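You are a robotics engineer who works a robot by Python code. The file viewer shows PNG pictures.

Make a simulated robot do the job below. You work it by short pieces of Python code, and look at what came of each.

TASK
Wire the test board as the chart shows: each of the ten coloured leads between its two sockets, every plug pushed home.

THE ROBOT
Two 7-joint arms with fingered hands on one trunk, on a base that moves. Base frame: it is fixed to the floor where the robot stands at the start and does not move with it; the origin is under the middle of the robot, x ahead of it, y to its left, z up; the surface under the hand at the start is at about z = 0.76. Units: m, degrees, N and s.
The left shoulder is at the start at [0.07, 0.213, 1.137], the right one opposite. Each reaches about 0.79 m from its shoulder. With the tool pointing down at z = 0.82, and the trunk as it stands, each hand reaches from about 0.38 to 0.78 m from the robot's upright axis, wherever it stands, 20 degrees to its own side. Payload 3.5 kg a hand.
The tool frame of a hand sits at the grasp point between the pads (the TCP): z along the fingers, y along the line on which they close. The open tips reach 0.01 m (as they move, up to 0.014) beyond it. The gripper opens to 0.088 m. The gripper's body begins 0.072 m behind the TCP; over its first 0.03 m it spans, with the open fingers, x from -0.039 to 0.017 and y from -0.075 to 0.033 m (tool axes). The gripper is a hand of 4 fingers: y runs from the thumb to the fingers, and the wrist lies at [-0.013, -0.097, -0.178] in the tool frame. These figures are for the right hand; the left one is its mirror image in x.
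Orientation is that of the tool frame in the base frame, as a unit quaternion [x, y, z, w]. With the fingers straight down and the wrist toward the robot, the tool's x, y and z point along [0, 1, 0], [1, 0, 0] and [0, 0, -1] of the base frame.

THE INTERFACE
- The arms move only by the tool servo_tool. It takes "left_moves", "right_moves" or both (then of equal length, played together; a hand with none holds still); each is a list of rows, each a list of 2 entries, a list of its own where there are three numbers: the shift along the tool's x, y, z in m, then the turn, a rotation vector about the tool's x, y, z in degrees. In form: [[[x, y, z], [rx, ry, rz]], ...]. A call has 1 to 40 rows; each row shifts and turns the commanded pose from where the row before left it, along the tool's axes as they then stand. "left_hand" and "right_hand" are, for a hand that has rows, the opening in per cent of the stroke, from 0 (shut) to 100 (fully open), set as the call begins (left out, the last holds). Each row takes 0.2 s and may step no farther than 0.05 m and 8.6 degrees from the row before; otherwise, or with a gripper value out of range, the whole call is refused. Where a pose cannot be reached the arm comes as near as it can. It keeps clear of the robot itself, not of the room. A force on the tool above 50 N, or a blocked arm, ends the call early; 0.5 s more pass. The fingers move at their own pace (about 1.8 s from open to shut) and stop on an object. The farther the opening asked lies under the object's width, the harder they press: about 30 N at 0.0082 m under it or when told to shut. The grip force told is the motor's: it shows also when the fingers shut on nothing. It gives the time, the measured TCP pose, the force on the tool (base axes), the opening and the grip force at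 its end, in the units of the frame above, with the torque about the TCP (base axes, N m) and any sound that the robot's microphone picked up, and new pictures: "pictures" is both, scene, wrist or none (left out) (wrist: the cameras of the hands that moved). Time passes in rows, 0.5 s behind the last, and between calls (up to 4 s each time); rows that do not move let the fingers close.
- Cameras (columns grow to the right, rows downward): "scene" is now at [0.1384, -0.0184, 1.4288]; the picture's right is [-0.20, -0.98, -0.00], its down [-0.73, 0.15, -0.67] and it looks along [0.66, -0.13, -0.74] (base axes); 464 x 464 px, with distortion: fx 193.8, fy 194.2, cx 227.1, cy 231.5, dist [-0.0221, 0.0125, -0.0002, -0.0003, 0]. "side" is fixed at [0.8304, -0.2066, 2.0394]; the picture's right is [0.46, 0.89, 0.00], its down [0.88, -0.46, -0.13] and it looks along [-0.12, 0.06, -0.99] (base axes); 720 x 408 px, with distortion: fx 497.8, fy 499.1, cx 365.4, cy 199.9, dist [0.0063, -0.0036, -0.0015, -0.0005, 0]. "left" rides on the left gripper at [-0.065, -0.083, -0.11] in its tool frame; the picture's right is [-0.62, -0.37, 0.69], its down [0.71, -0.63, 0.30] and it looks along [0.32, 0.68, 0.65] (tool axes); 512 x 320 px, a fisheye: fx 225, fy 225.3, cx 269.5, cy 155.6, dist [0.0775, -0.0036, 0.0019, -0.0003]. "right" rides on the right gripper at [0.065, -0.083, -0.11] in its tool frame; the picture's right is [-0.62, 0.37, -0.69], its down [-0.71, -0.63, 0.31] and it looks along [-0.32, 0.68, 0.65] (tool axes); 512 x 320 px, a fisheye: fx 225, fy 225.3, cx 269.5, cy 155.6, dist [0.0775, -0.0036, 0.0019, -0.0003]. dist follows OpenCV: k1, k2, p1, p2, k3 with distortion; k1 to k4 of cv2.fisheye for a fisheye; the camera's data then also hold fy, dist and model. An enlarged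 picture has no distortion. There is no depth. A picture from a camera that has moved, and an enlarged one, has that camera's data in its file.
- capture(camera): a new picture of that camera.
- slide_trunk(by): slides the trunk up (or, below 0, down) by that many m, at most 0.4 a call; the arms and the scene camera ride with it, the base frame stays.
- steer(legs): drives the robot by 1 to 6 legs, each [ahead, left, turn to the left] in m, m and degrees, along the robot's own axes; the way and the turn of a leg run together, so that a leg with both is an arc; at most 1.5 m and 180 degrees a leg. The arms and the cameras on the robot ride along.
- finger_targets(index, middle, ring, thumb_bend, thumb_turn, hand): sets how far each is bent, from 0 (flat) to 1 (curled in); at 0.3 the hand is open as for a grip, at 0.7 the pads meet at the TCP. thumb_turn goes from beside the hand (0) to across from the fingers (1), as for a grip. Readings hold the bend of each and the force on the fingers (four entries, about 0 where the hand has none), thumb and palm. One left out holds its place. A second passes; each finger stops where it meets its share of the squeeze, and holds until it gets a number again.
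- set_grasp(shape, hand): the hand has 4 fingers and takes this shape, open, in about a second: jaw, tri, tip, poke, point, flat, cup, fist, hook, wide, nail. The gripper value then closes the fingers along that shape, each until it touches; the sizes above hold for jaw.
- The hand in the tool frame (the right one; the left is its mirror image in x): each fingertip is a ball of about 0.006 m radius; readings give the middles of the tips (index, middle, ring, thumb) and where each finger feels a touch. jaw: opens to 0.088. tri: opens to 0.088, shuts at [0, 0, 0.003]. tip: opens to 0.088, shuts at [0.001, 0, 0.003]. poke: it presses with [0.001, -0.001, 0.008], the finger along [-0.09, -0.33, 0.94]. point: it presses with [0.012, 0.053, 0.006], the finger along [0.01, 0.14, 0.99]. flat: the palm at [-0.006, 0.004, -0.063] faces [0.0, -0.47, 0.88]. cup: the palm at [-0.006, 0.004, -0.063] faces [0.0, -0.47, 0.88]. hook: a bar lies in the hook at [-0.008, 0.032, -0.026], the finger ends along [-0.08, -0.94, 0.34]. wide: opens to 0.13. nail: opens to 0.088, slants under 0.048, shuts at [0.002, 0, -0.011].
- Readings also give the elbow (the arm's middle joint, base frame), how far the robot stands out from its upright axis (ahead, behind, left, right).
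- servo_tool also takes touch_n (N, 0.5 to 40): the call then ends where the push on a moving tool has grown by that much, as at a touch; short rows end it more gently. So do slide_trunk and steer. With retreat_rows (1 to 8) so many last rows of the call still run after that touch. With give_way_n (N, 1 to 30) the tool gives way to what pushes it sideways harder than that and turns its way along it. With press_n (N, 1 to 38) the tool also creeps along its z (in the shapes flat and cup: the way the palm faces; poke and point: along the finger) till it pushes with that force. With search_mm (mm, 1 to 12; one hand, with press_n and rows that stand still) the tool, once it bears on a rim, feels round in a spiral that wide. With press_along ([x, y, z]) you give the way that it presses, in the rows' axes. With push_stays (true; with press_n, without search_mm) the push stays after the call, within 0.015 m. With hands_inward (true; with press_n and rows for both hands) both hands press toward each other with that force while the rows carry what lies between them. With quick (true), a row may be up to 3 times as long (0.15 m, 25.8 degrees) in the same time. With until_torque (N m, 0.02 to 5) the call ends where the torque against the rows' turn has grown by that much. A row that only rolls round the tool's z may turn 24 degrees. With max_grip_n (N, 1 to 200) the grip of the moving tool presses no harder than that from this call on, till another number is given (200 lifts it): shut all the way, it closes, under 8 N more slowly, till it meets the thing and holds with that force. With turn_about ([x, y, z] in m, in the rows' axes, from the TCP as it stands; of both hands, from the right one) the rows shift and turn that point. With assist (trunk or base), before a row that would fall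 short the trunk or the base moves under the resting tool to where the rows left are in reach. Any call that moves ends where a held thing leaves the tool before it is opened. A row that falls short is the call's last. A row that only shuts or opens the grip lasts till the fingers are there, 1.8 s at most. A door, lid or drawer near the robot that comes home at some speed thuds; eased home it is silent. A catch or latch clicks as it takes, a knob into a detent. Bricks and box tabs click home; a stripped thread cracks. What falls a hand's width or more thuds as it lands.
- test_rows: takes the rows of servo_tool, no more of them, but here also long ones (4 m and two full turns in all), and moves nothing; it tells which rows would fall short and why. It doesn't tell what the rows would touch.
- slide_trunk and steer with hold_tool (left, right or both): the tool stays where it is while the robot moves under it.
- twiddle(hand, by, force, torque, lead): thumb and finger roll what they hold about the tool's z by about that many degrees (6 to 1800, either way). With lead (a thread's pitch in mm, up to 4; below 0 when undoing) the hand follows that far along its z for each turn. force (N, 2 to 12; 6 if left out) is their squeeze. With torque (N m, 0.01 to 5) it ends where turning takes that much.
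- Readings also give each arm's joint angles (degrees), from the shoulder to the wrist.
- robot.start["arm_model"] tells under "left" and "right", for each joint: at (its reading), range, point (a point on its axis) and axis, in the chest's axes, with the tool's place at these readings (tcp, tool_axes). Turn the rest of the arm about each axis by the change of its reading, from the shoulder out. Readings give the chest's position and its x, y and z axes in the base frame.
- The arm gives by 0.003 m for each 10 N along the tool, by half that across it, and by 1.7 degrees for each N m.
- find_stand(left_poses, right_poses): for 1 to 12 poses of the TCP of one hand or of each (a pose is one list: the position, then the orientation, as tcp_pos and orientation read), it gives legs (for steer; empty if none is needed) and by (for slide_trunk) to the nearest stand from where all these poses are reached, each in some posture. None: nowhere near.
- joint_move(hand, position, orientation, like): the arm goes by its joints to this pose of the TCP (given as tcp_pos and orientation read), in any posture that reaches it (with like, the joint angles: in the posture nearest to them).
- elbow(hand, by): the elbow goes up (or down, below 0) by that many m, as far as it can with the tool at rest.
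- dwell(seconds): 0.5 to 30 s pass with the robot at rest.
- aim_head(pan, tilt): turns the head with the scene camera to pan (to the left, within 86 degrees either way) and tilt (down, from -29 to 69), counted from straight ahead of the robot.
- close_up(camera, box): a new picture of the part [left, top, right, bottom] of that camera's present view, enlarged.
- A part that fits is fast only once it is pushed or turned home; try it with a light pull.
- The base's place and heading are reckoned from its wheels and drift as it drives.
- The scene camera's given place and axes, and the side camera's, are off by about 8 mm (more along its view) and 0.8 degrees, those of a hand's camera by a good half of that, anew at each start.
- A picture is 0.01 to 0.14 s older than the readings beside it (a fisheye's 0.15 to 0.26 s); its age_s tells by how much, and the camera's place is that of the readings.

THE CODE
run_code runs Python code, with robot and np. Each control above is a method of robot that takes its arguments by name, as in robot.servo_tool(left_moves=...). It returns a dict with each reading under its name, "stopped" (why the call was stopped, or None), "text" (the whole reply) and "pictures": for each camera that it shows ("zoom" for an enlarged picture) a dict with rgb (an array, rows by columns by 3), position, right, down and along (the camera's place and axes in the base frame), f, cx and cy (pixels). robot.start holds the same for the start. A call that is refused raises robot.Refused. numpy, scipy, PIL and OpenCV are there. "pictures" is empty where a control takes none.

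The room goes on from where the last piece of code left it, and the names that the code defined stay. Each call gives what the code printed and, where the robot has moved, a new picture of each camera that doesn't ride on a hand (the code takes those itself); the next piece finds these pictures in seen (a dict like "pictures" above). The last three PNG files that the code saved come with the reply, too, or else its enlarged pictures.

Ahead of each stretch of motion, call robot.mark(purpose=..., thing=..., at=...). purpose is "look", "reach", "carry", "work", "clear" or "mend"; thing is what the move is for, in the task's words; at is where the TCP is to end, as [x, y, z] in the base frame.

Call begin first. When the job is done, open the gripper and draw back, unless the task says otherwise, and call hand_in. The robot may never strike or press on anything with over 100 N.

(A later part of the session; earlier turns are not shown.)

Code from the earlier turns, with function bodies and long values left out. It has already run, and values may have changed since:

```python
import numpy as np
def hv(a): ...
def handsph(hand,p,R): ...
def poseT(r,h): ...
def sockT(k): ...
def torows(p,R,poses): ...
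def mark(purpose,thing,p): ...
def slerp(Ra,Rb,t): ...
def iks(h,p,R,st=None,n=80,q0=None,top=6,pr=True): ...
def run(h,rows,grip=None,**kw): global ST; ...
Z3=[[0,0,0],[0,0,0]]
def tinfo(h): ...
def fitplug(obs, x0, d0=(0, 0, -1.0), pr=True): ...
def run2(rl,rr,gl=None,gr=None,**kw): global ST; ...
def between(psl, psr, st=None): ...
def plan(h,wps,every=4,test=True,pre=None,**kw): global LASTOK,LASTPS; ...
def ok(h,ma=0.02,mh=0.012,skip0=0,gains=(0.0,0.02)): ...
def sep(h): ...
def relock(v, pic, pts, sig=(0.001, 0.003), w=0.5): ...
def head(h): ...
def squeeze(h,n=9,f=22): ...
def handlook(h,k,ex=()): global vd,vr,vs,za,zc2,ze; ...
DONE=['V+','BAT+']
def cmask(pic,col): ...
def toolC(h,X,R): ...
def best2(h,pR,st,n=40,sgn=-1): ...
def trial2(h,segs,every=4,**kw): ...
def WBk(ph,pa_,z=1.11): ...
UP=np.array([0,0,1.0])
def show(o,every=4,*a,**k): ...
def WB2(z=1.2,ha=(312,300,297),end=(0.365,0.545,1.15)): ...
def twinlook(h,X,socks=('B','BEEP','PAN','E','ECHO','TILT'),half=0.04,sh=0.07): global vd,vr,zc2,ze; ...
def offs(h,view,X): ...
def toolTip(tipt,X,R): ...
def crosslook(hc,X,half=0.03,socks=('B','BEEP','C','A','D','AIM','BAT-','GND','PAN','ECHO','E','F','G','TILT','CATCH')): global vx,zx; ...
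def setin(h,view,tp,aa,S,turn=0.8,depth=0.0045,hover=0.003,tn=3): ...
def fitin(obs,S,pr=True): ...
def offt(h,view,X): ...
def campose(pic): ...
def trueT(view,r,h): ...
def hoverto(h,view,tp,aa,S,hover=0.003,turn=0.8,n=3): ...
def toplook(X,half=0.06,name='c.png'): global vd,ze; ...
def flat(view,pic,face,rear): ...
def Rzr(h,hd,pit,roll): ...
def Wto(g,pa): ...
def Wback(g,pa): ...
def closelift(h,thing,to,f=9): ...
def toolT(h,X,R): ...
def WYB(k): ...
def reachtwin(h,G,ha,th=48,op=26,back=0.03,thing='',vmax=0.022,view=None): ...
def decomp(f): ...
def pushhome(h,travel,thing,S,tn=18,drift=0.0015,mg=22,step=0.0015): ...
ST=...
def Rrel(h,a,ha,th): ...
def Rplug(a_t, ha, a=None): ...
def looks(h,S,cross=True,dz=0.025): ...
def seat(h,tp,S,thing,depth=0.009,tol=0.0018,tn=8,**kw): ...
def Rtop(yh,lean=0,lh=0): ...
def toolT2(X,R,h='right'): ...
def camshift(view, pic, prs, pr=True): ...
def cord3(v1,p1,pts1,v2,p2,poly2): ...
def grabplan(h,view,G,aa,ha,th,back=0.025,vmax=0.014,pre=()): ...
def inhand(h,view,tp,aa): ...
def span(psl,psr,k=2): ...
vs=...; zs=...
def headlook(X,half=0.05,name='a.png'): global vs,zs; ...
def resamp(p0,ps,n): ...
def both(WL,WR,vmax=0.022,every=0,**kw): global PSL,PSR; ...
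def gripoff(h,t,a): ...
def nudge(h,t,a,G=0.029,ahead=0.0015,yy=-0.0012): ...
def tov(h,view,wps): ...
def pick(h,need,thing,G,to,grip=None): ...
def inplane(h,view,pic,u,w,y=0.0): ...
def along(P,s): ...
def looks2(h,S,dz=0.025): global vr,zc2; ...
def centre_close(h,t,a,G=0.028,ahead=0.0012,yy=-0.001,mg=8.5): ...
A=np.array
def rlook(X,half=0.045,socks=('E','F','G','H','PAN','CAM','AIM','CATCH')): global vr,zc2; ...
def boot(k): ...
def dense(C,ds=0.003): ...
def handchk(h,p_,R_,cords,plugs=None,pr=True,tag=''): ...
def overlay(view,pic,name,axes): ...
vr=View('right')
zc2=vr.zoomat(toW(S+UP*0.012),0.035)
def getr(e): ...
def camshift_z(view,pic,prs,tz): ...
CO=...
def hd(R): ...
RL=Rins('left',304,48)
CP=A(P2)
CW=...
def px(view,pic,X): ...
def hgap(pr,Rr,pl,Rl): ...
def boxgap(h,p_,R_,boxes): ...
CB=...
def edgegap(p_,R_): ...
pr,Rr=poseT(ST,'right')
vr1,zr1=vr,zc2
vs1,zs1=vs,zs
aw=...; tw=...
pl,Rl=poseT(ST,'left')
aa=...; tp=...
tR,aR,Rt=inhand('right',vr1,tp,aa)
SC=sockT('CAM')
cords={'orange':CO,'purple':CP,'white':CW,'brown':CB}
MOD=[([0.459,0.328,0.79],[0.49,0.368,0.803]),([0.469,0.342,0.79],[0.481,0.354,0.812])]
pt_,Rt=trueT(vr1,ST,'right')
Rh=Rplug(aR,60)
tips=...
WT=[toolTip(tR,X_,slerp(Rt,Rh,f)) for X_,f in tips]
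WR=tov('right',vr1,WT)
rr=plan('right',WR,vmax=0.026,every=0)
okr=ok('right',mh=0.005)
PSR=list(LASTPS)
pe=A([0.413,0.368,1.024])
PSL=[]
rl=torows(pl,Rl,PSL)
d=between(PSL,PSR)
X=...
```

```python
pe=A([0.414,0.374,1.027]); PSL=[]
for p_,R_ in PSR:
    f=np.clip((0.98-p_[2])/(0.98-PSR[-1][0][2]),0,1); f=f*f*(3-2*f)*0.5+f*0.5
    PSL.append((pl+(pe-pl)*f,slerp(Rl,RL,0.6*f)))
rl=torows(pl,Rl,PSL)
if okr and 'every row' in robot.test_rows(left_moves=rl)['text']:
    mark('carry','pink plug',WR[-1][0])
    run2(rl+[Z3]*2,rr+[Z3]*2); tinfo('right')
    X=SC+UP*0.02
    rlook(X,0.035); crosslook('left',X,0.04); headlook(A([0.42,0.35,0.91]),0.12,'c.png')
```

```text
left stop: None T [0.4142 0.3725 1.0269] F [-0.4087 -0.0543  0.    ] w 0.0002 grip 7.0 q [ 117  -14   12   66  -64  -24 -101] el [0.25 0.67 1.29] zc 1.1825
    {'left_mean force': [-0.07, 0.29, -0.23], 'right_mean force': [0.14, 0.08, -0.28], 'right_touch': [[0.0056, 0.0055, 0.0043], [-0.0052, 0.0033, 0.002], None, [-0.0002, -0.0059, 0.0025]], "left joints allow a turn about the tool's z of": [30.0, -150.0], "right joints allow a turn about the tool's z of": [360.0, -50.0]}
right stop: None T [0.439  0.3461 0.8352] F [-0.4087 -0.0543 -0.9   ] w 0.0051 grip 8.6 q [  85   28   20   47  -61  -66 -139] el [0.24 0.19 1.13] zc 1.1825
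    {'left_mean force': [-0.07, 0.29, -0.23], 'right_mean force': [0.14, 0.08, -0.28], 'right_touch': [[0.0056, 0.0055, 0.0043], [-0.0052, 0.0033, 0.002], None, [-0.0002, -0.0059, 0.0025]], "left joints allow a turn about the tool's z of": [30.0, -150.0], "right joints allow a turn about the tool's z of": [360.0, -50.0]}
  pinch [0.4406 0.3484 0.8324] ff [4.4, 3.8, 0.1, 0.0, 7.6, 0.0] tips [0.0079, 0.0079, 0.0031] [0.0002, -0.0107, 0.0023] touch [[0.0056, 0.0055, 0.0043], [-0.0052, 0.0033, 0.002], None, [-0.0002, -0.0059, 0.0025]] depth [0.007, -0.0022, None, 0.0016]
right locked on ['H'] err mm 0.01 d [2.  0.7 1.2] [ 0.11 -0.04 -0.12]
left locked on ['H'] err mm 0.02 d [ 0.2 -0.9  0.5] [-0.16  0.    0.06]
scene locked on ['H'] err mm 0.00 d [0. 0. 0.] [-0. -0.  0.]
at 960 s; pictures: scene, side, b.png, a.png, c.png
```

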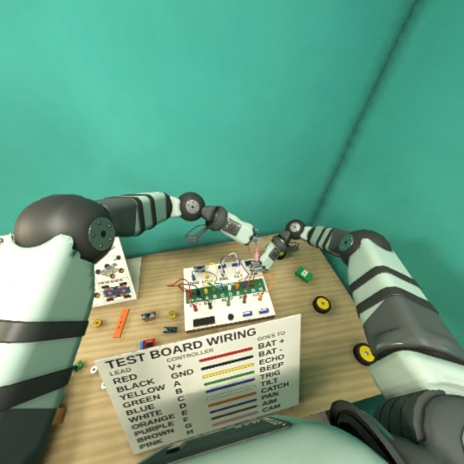

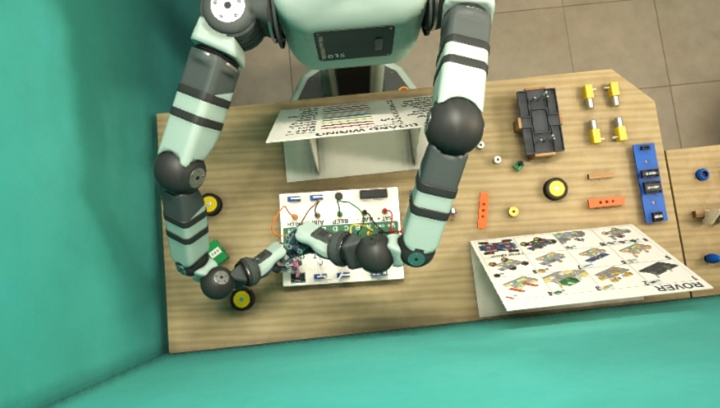

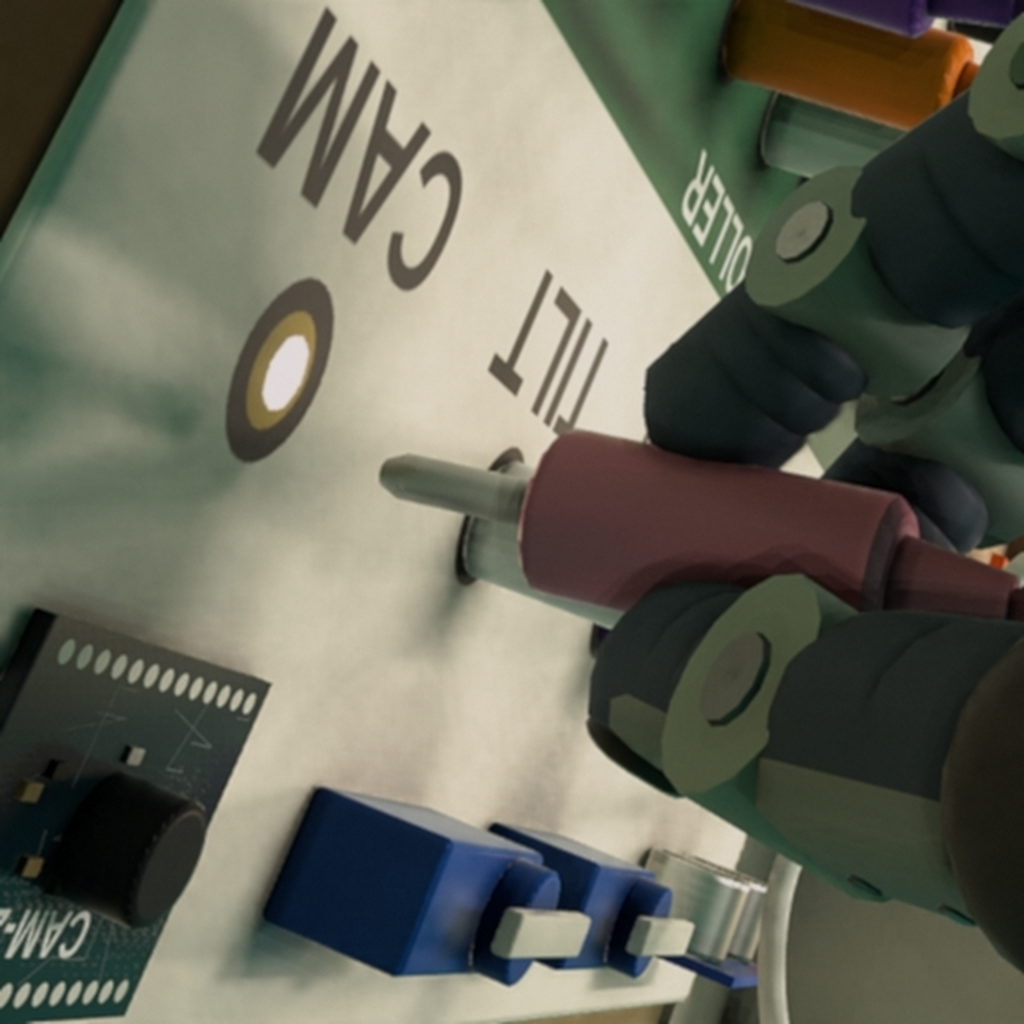

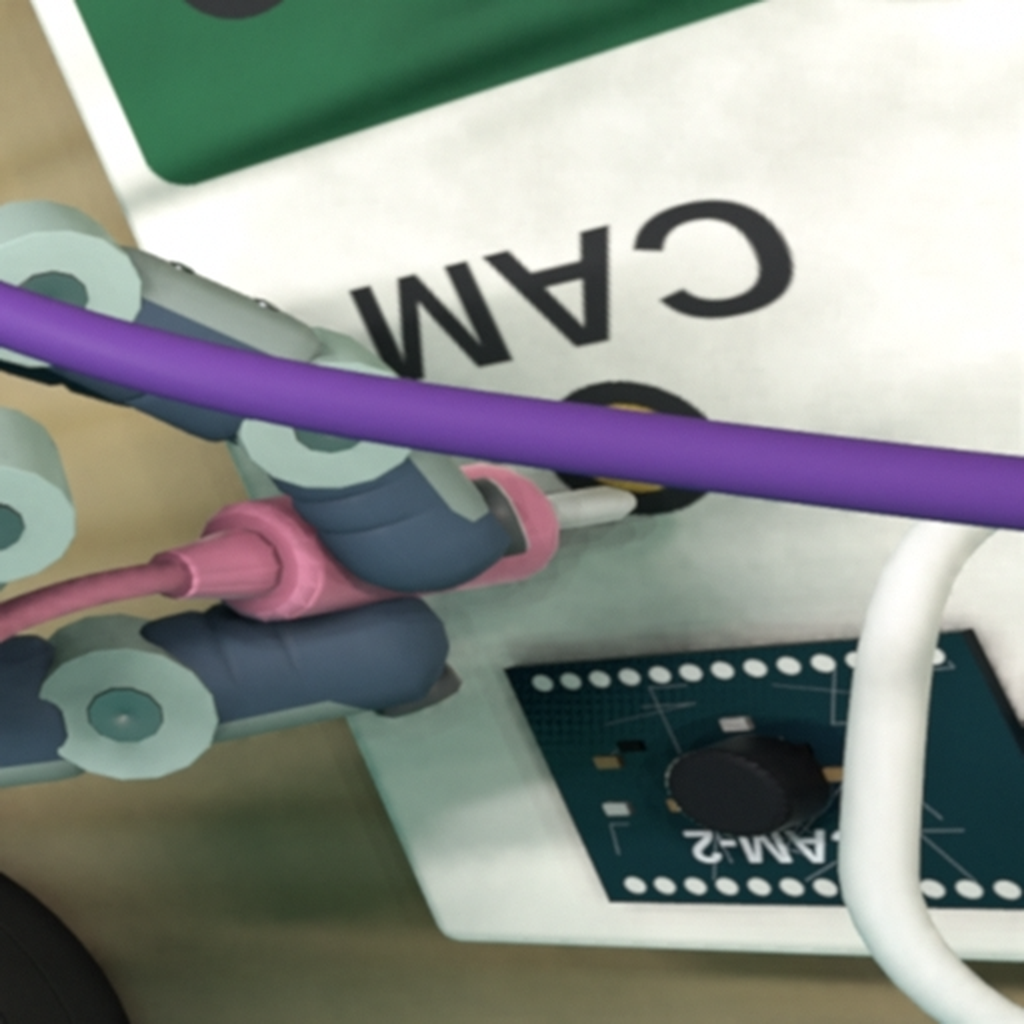

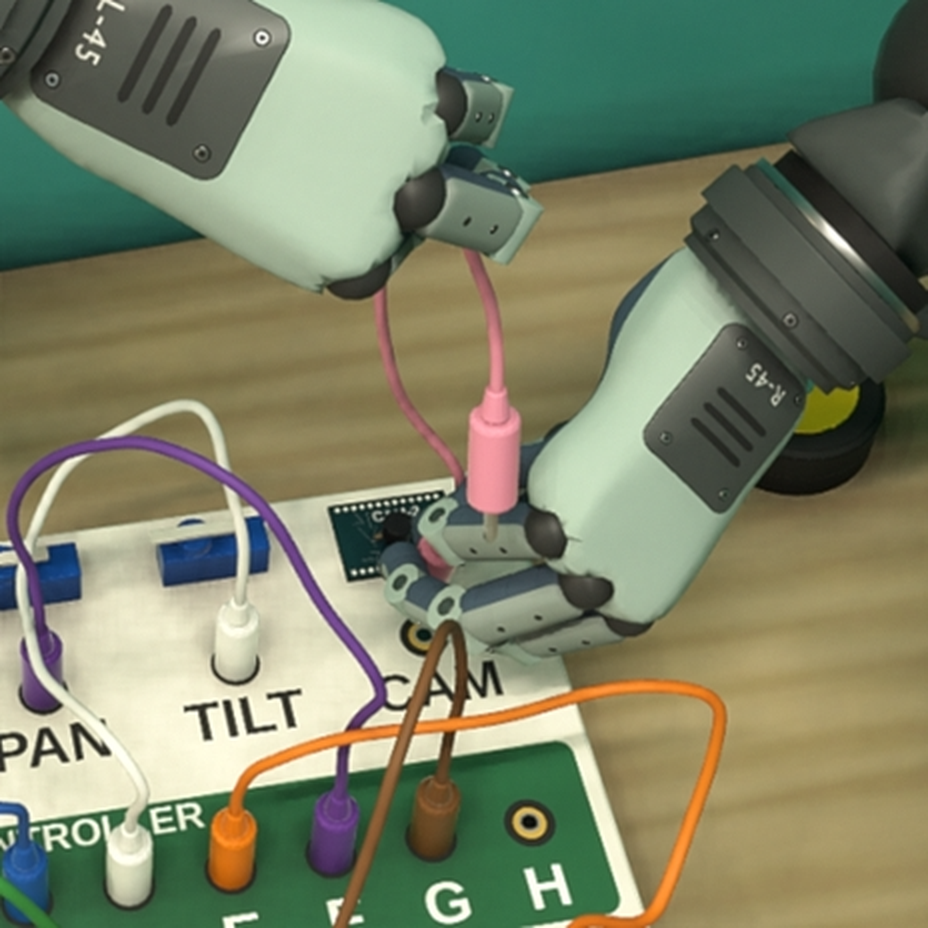

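```python
print('CAM in right',px(vr,zc2,SC),'left',px(vx,zx,SC))
relock(vr,zc2,{'CAM':(281,371)}); relock(vx,zx,{'CAM':(633,447)})
tp,aa=fitplug([(vr,zc2,'tip',380,472),(vr,zc2,'face',551,511),(vx,zx,'tip',636,501),(vx,zx,'boot',176,575),(vx,zx,'rear',262,560)],SC+UP*0.008)
print((SC-tp)*1000); t,a,Rt=inhand('right',vr,tp,aa); gripoff('right',t,a)
overlay(vr,zc2,'b.png',[(tp,aa,(255,0,0))])
```

```text
CAM in right [282.1 366.6] left [628. 449.]
relock right [1.9 1.5 0.9] [ 0.11 -0.02 -0.13] {'CAM': [0.0, -0.1]}
relock left [ 0.2 -1.   0.6] [-0.21 -0.09 -0.09] {'CAM': [-1.4, 0.4]}
plug tip [0.4422 0.3491 0.8064] dir [ 0.119  0.116 -0.986] tilt 9.6 heading 44 max res mm 0.29
[-4.2263 -4.1992 -8.9179]
in tool [ 0.0194 -0.0021  0.0229] [ 0.5827 -0.0391  0.8118] th 35.7
along 27.8 mm; tripod is ahead of the axis by 4.6, toward the fingers by 0.7
at 960 s; pictures: b.png
```

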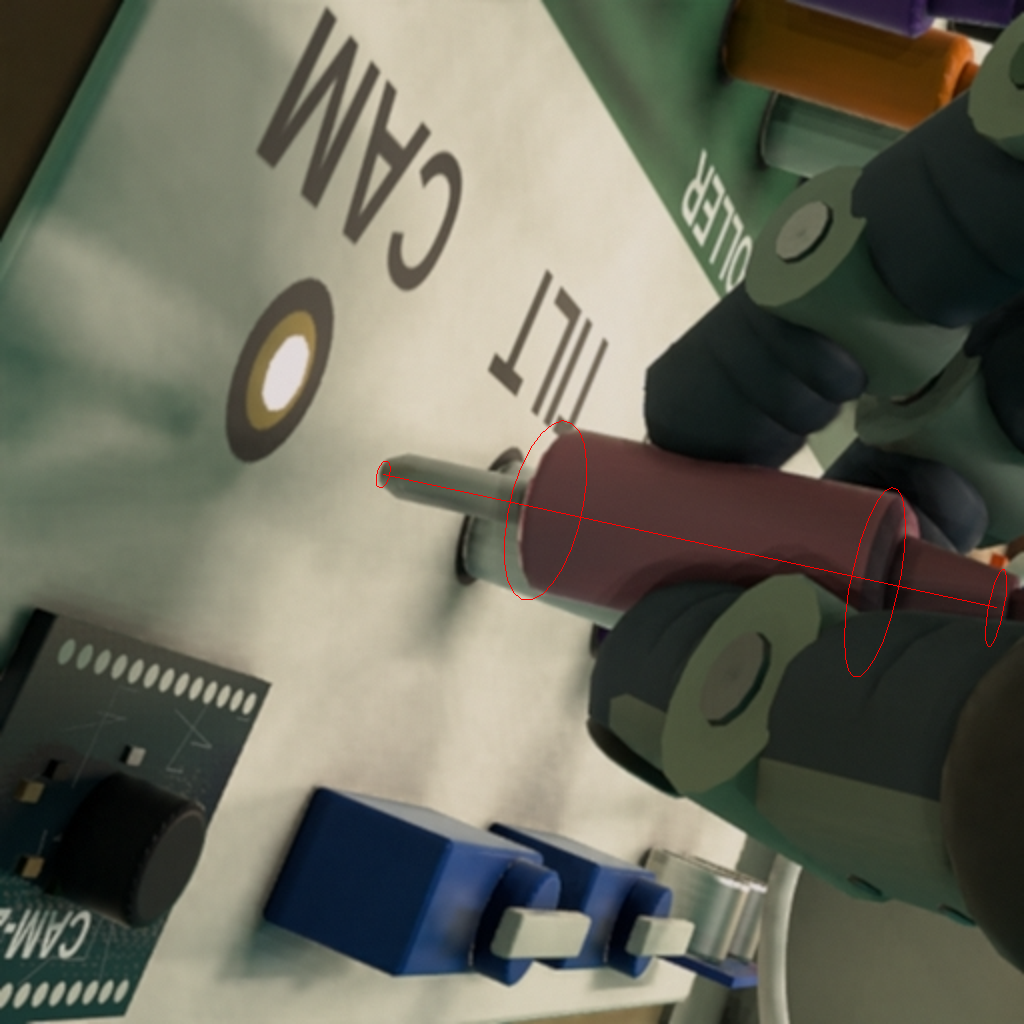

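```python
tp,aa=fitplug([(vr,zc2,'tip',380,472),(vr,zc2,'face',553,511),(vr,zc2,'rear',886,583),(vr,zc2,'boot',1010,608),(vx,zx,'tip',636,501),(vx,zx,'boot',176,575),(vx,zx,'rear',262,560)],tp)
print((SC-tp)*1000); t,a,Rt=inhand('right',vr,tp,aa)
rows=hoverto('right',vr,tp,aa,SC,turn=0.85,n=4)
tx=robot.test_rows(right_moves=rows)['text']; print(tx[:40])
if 'every row' in tx:
    mark('carry','pink plug',SC+UP*0.031)
    run('right',rows+[Z3]*2,None); tinfo('right')
    X=SC+UP*0.015
    rlook(X,0.03); crosslook('left',X,0.035); headlook(A([0.42,0.35,0.91]),0.08,'c.png')
    print('CAM in right',px(vr,zc2,SC),'left',px(vx,zx,SC))
```

```text
plug tip [0.4422 0.349  0.8068] dir [ 0.122  0.104 -0.987] tilt 9.2 heading 41 max res mm 0.60
[-4.1915 -4.1175 -9.2884]
in tool [ 0.0192 -0.0021  0.0225] [ 0.59   -0.0471  0.806 ] th 36.3
move [-1.1 -1.5 -6.2]
every row is in reach
right fingertips a
right stop: None T [0.4353 0.3452 0.8304] F [-0.186  -0.0736 -0.2   ] w 0.0051 grip 8.4 q [  84   26   22   45  -56  -71 -135] el [0.24 0.2  1.13] zc 1.1825
    {'left_mean force': [0.05, -0.49, 0.05], 'right_mean force': [0.13, -0.28, -0.02], 'right_touch': [[0.0058, 0.0055, 0.0039], [-0.0045, 0.003, 0.0012], None, [0.0001, -0.0067, 0.0017]], "right joints allow a turn about the tool's z of": [240.0, -60.0]}
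  pinch [0.4367 0.3472 0.8272] ff [4.5, 3.7, 0.0, 0.1, 7.6, 0.0] tips [0.0079, 0.0079, 0.0031] [0.0002, -0.0107, 0.0023] touch [[0.0058, 0.0055, 0.0039], [-0.0045, 0.003, 0.0012], None, [0.0001, -0.0067, 0.0017]] depth [0.0064, -0.0019, None, 0.0017]
right locked on ['H'] err mm 0.01 d [2.5 0.4 0.3] [ 0.04 -0.06 -0.13]
left locked on ['H'] err mm 0.02 d [ 0.1 -1.   0.5] [-0.18  0.01  0.06]
scene locked on ['H'] err mm 0.00 d [0. 0. 0.] [ 0. -0.  0.]
CAM in right [318.2 393.7] left [627.7 452.7]
at 961 s; pictures: scene, side, b.png, a.png, c.png
```

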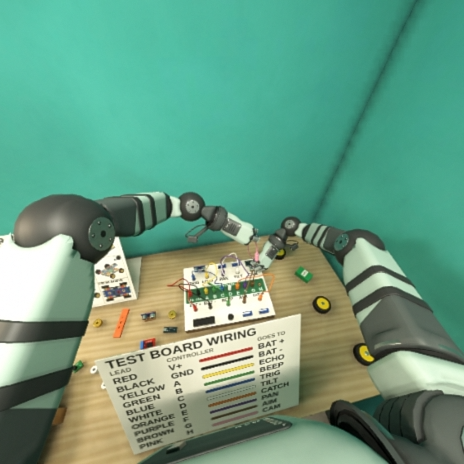

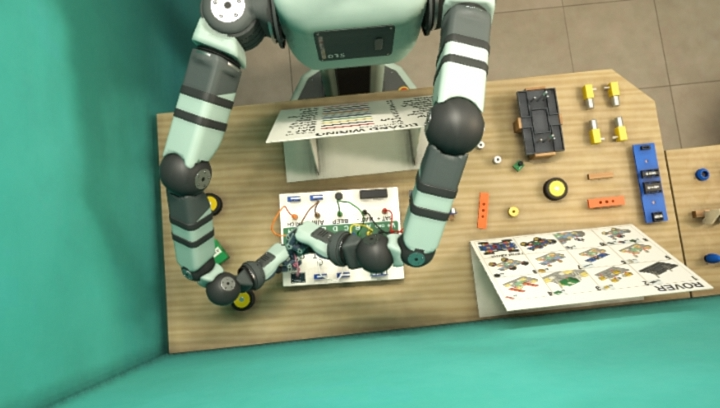

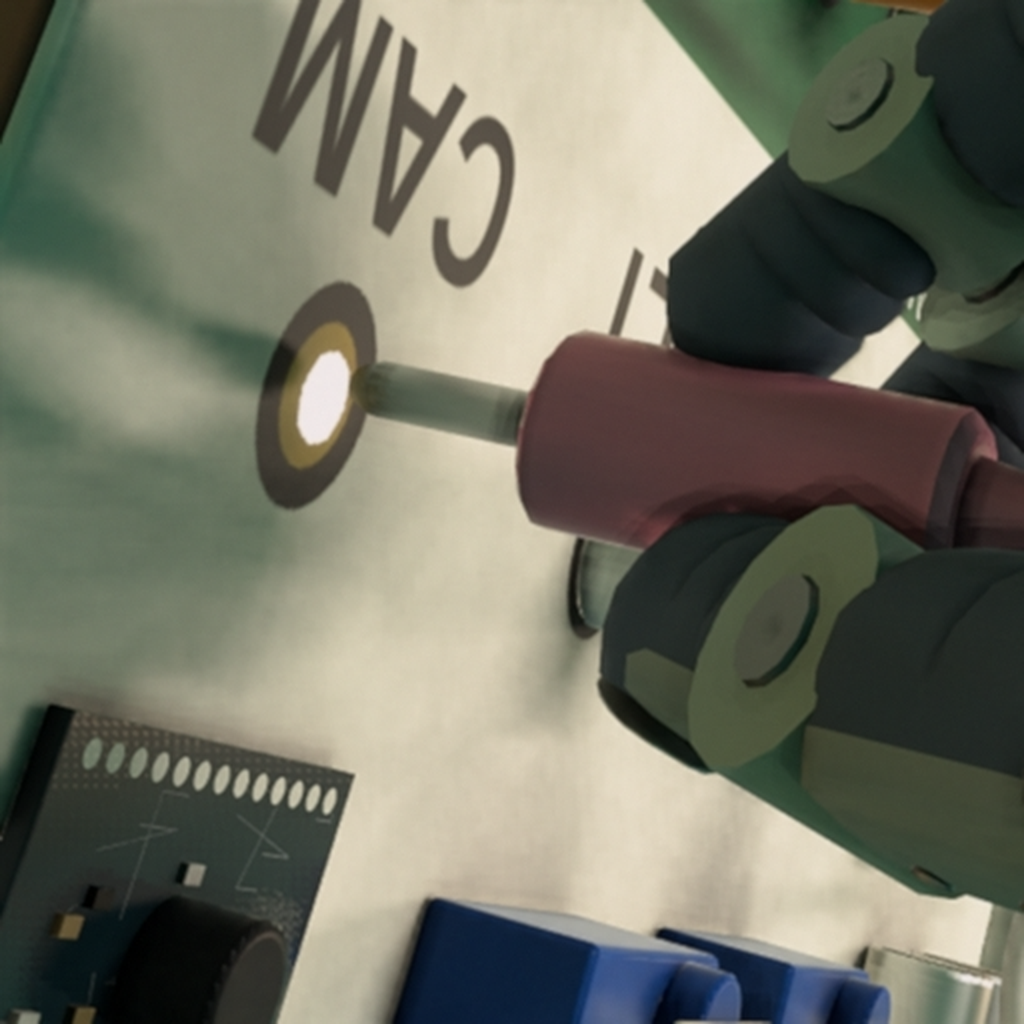

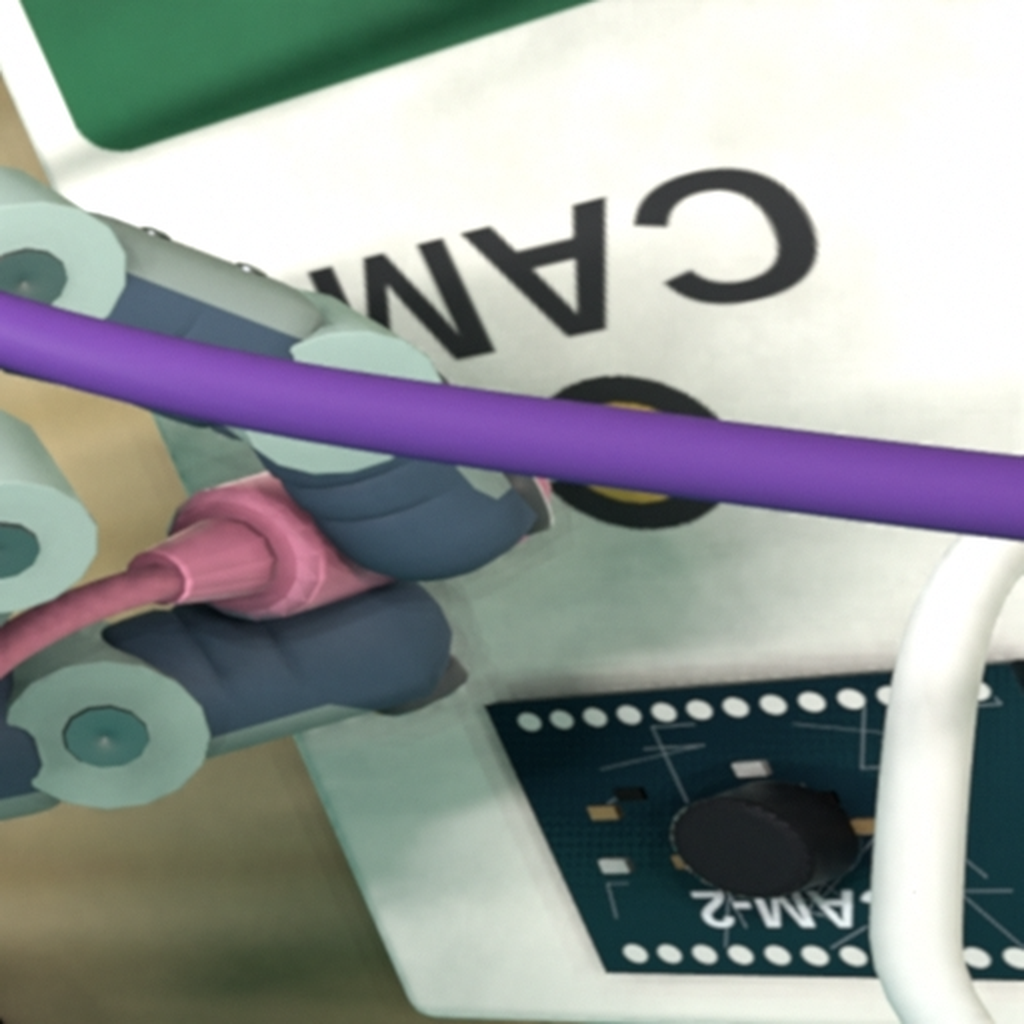

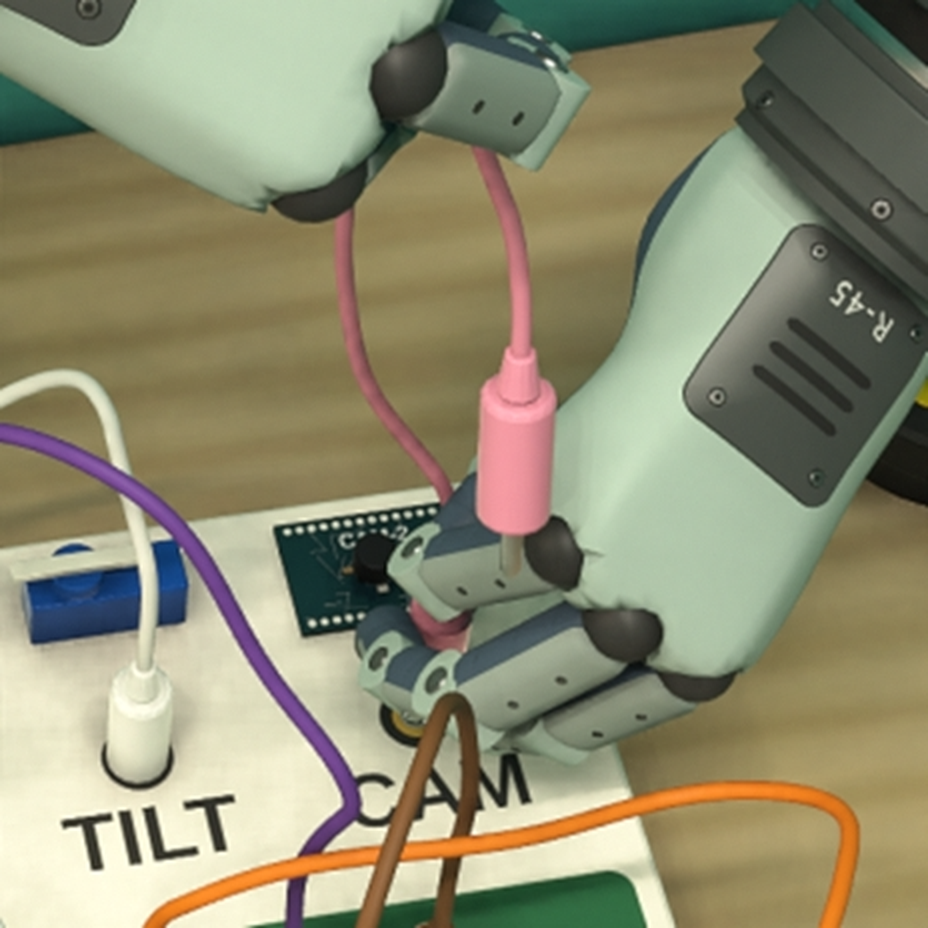

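```python
relock(vr,zc2,{'CAM':(318,396)}); relock(vx,zx,{'CAM':(634,452)})
pt_,Rt=trueT(vr,ST,'right'); tq=pt_+Rt@t; print('by hand',(SC-tq)*1000)
tp,aa=fitplug([(vr,zc2,'tip',352,384),(vr,zc2,'face',556,426),(vr,zc2,'rear',955,507),(vx,zx,'boot',160,578),(vx,zx,'rear',250,550)],tq)
print((SC-tp)*1000); inhand('right',vr,tp,aa)
```

```text
relock right [2.5 0.7 0.2] [ 0.04 -0.05 -0.14] {'CAM': [-0.2, -0.2]}
relock left [ 0.  -1.3  0.4] [-0.23 -0.09 -0.1 ] {'CAM': [-1.1, -0.1]}
by hand [ 1.6182  0.389  -2.4248]
plug tip [0.4368 0.3442 0.8001] dir [ 0.016  0.007 -1.   ] tilt 1.0 heading 23 max res mm 0.39
[ 1.1635  0.7732 -2.5738]
in tool [ 0.0192 -0.0027  0.0223] [ 0.5897 -0.0535  0.8058] th 36.3
at 961 s; pictures: none, as the robot has not moved
```

```python
tm=0.7*tp+0.3*tq
if seat('right',tm,SC,'pink plug',depth=0.010,tol=0.0022):
    print(ST['stopped'],ST.get('heard'))
    rlook(SC+UP*0.012,0.03)
```

```text
offset mm [ 1.3  0.7 -2.5]
right stop: None T [0.4382 0.3442 0.82  ] F [-1.6486  1.1757  5.1   ] w 0.0052 grip 8.4 q [  81   26   26   41  -53  -74 -137] el [0.24 0.2  1.12] zc 1.1831
    {'right_touch': [[0.006, 0.0052, 0.0033], [-0.0054, 0.0031, 0.0008], None, [-0.0003, -0.0048, 0.0019]], "right joints allow a turn about the tool's z of": [240.0, -60.0]}
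  pinch [0.4395 0.3462 0.8168] ff [5.9, 4.4, 0.0, 0.0, 7.8, 0.0] tips [0.0079, 0.0079, 0.0031] [0.0002, -0.0107, 0.0023] touch [[0.006, 0.0052, 0.0033], [-0.0054, 0.0031, 0.0008], None, [-0.0003, -0.0048, 0.0019]] depth [0.006, -0.0027, None, 0.0015]
None None
right locked on ['H'] err mm 0.01 d [1.9 0.6 0.9] [ 0.09 -0.03 -0.12]
at 964 s; pictures: scene, side, b.png
```

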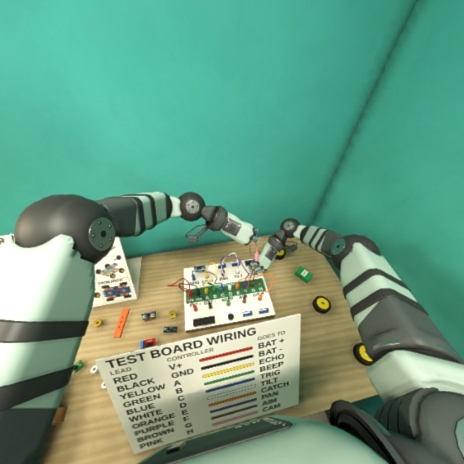

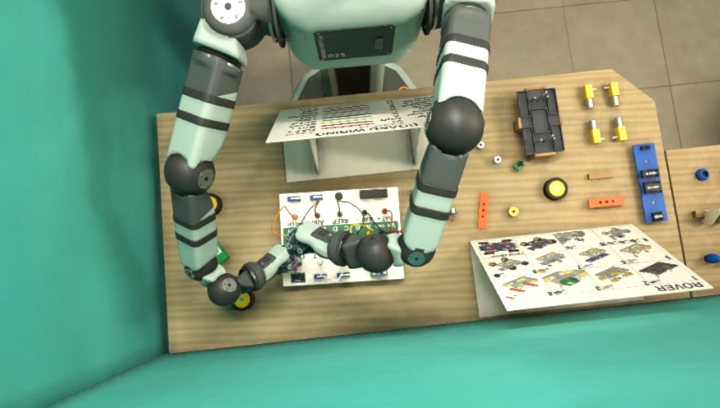

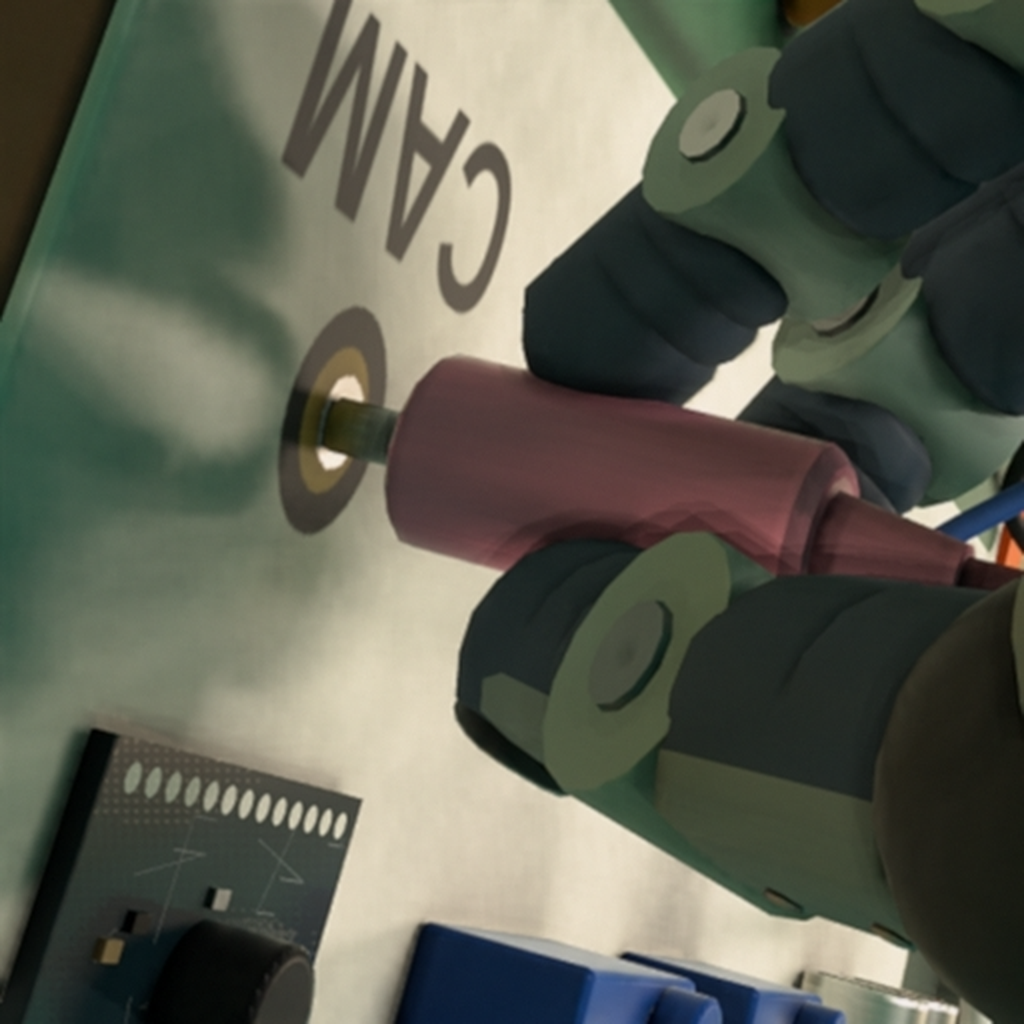

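```python
pushhome('right',0.012,'pink plug',SC,tn=13,drift=0,mg=14)
rlook(SC+UP*0.012,0.03)
X=A([0.415,0.36,0.93]); headlook(X,0.07,'c.png'); crosslook('left',X,0.09)
```

```text
right stop: None T [0.437  0.3464 0.8123] F [-3.1131  1.8865 15.6   ] w 0.0047 grip 13.7 q [  79   26   28   39  -52  -75 -138] el [0.24 0.2  1.11] zc 1.1824
    {'right_touch': [[0.0071, 0.0049, 0.0034], [-0.0039, 0.0027, 0.0009], None, [-0.0002, -0.0056, 0.0]], "right joints allow a turn about the tool's z of": [240.0, -70.0], 'heard': 'snap'}
HEARD snap
  pinch [0.4384 0.3484 0.8091] ff [11.3, 12.0, 0.0, 0.0, 14.2, 0.0] tips [0.0079, 0.0079, 0.0031] [-0.0004, -0.0084, 0.0017] touch [[0.0071, 0.0049, 0.0034], [-0.0039, 0.0027, 0.0009], None, [-0.0002, -0.0056, 0.0]] depth [0.0068, -0.0018, None, 0.0001]
right locked on ['H'] err mm 0.00 d [1.  0.3 0.4] [ 0.04 -0.02 -0.07]
scene locked on ['H'] err mm 0.01 d [-0.1 -0.  -0. ] [-0.01  0.02 -0.01]
left locked on ['H'] err mm 0.18 d [ 0.5 -0.5  0.1] [-0.07 -0.06  0.07]
at 966 s; pictures: scene, side, b.png, c.png, a.png
```

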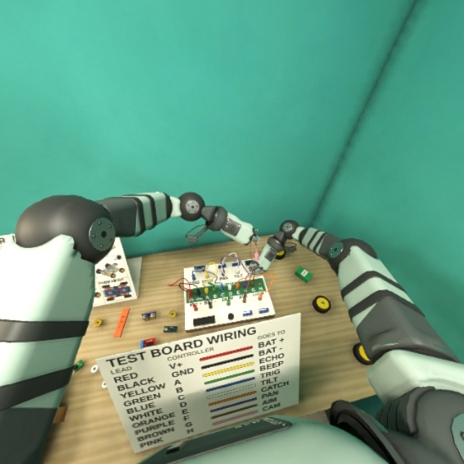

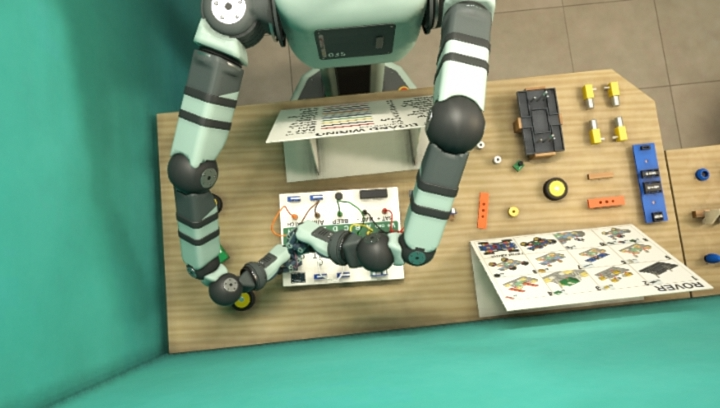

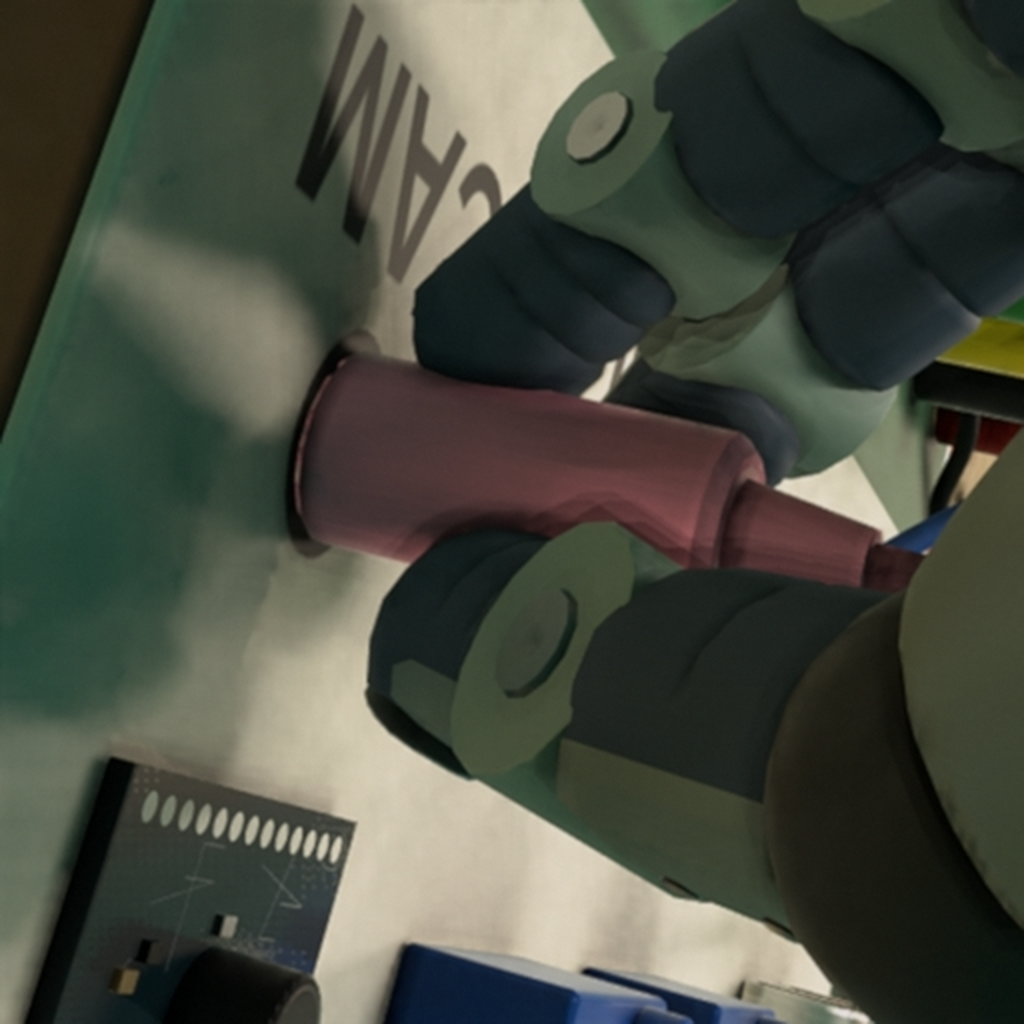

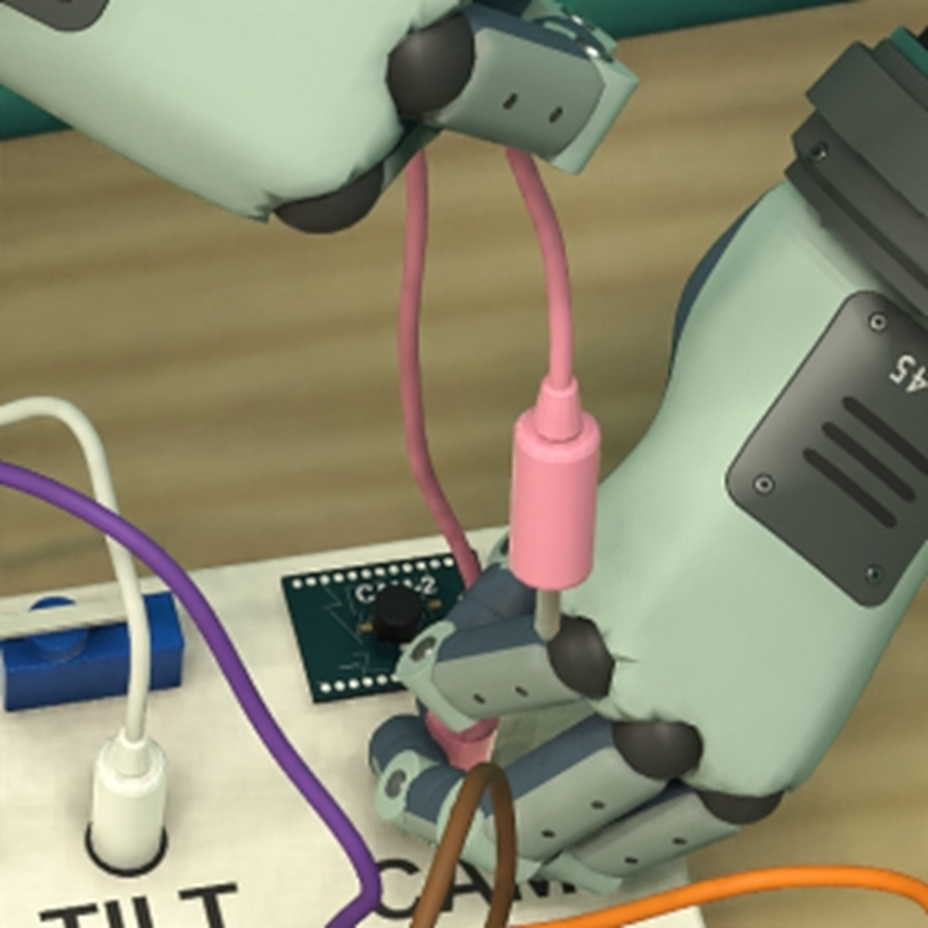

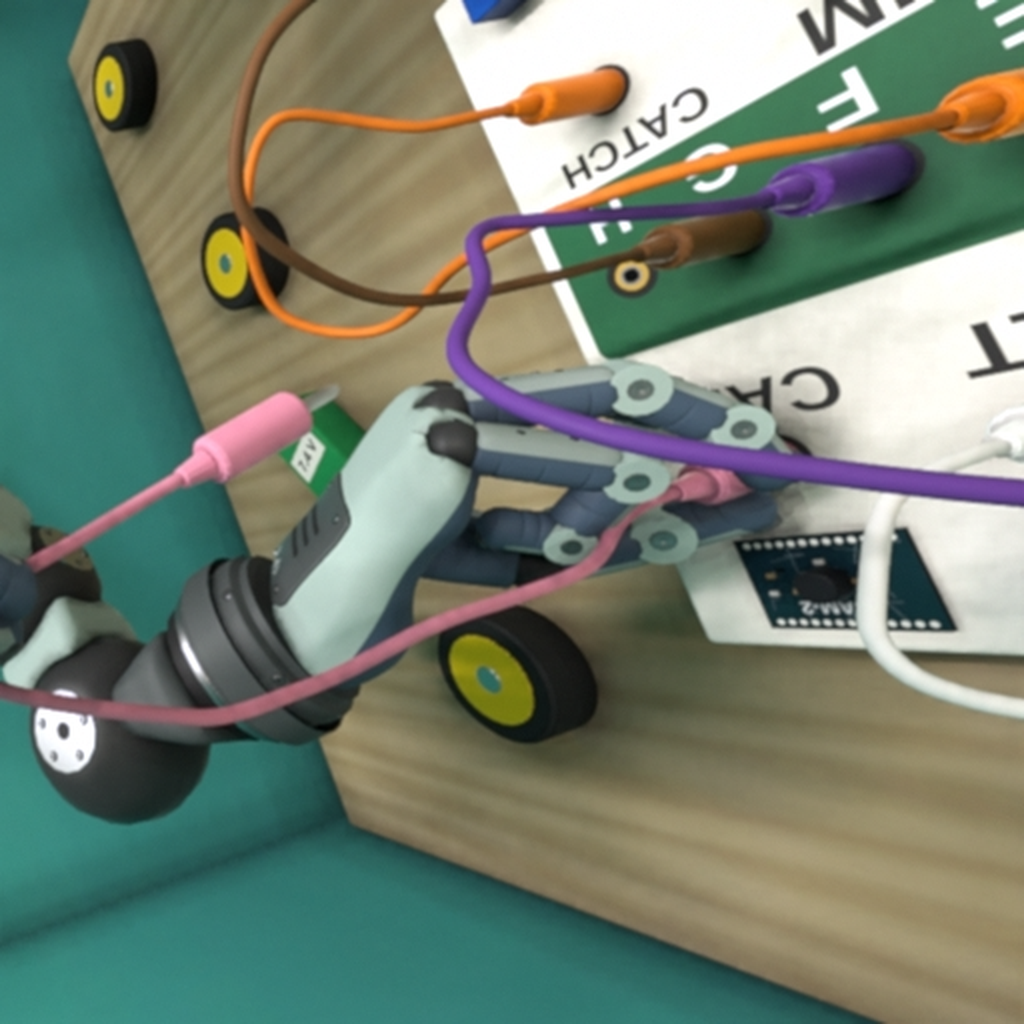

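```python
DONE.append('CAM')
tp,aa=fitplug([(vs,zs,'tip',546,637),(vs,zs,'boot',561,385),(vs,zs,'rear',557,432),(vx,zx,'tip',337,388),(vx,zx,'boot',186,475),(vx,zx,'rear',214,459)],A([0.40,0.355,0.92]))
CK=cord3(vs,zs,[(472,580),(445,520),(418,460),(409,380),(411,290),(418,210),(416,160)],vx,zx,[(680,492),(645,510),(615,535),(590,568),(530,590),(440,622),(340,675),(230,715),(130,712),(0,690)])
CK=np.vstack([SC+UP*0.034,CK])
cords={'orange':CO,'purple':CP,'white':CW,'brown':CB,'pink':CK}
p,R=poseT(ST,'right'); pl,Rl=poseT(ST,'left'); Gp=tp-aa*0.028
for ha in (60,70,80):
    Rg,n=Rrel('right',aa,ha,54); pg=toolT('right',Gp+n*0.003,Rg)[0]
    print(ha,hd(Rg),hgap(pg,Rg,pl,Rl)[0]); handchk('right',pg,Rg,cords); iks('right',pg,Rg,top=1)
```

```text
plug tip [0.3891 0.3559 0.9245] dir [-0.235  0.003 -0.972] tilt 13.6 heading 179 max res mm 0.28
(472, 580) [617. 533.] [0.4438 0.3435 0.8541] 0.1
(445, 520) [598. 558.] [0.4471 0.3485 0.8683] 0.0
(418, 460) [564. 578.] [0.4477 0.3545 0.886 ] 0.0
(409, 380) [498. 601.] [0.4474 0.3582 0.9089] 0.1
(411, 290) [419. 633.] [0.448  0.3598 0.9318] 0.2
(418, 210) [361. 664.] [0.4504 0.3595 0.9481] 0.0
(416, 160) [320. 682.] [0.451  0.3607 0.9594] 0.1
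60 zh 71 dip 41 yh 150 0.0276
 
  ik [ 103   39   23   72  -56  -72 -133] jm 28 cl 0.112 wallR self 0.13 [0.22 0.14 1.21]
70 zh 81 dip 39 yh 160 0.0305
 
  ik [ 98  35  53  62  50 -89 141] jm 26 cl 0.130 chart self 0.12 [0.24 0.17 1.2 ]
80 zh 90 dip 37 yh 170 0.0328
 
  ik [  99   30   42   58   26 -100  152] jm 15 cl 0.109 wallB self 0.11 [0.25 0.19 1.2 ]
at 966 s; pictures: none, as the robot has not moved
```

```python
Rg,n=Rrel('right',aa,66,54)
pg=toolT('right',Gp-n*0.022+UP*0.001,Rg)[0]
W=[(p-hv(62)*0.02+UP*0.014,R),(A([0.432,0.295,0.855]),R),(A([0.422,0.282,0.912]),slerp(R,Rg,0.45)),(A([0.392,0.298,0.956]),slerp(R,Rg,0.9)),(pg,Rg)]
rows=plan('right',W,pre=[(p+UP*0.003,R)]*3,vmax=0.024,every=0); good=ok('right',skip0=5); d=between([(pl,Rl)],LASTPS); print(good,d)
twin=A([tp,tp-aa*0.047,pl-UP*0.01])
for (p_,R_) in LASTPS[2:]:
    X,r=handsph('right',p_[None],R_[None]); g=(np.linalg.norm(X[0][:,None]-dense(twin)[0][None],axis=2)-r[:,None]-0.0065).min()
    go=(np.linalg.norm(X[0][:,None]-dense(CO)[0][None],axis=2)-r[:,None]-0.0015).min()
    handchk('right',p_,R_,cords,tag='%s twin %.3f orange %.3f'%(np.round(p_,3),g,go))
```

```text
gain 0.0 arm 0.072 chart @2 hand -0.001 plugs @0 maxerr 0.000 end q [  96   42   34   65  -59  -85 -129]
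gain 0.02 arm 0.073 chart @0 hand -0.001 plugs @0 maxerr 0.000 end q [  99   43   33   69  -49  -84 -138]
15 rows: every row is in reach
arms apart 0.039 @14
True 0.03893537904640932
[0.437 0.346 0.815] twin 0.030 orange 0.020 CAM -5 | pink 0 at [0.442 0.344 0.849] (tool [-0.021 -0.005 -0.027]) len 0
[0.434 0.342 0.818] twin 0.029 orange 0.018 CAM -5 | pink 3 at [0.443 0.344 0.852] (tool [-0.026 -0.006 -0.024]) len 0
[0.428 0.329 0.826] twin 0.030 orange 0.018 CAM 4
[0.43  0.31  0.839] twin 0.043 orange 0.025 
[0.432 0.295 0.856] twin 0.048 orange 0.030 
[0.43  0.287 0.877] twin 0.050 orange 0.035 
[0.426 0.283 0.897] twin 0.055 orange 0.042 
[0.42  0.282 0.917] twin 0.057 orange 0.048 
[0.41  0.285 0.936] twin 0.056 orange 0.053 
[0.397 0.292 0.952] twin 0.054 orange 0.058 
[0.388 0.31  0.956] twin 0.043 orange 0.054 
[0.386 0.328 0.956] twin 0.029 orange 0.055 
[0.386 0.333 0.956] twin 0.025 orange 0.056
at 966 s; pictures: scene, side
```

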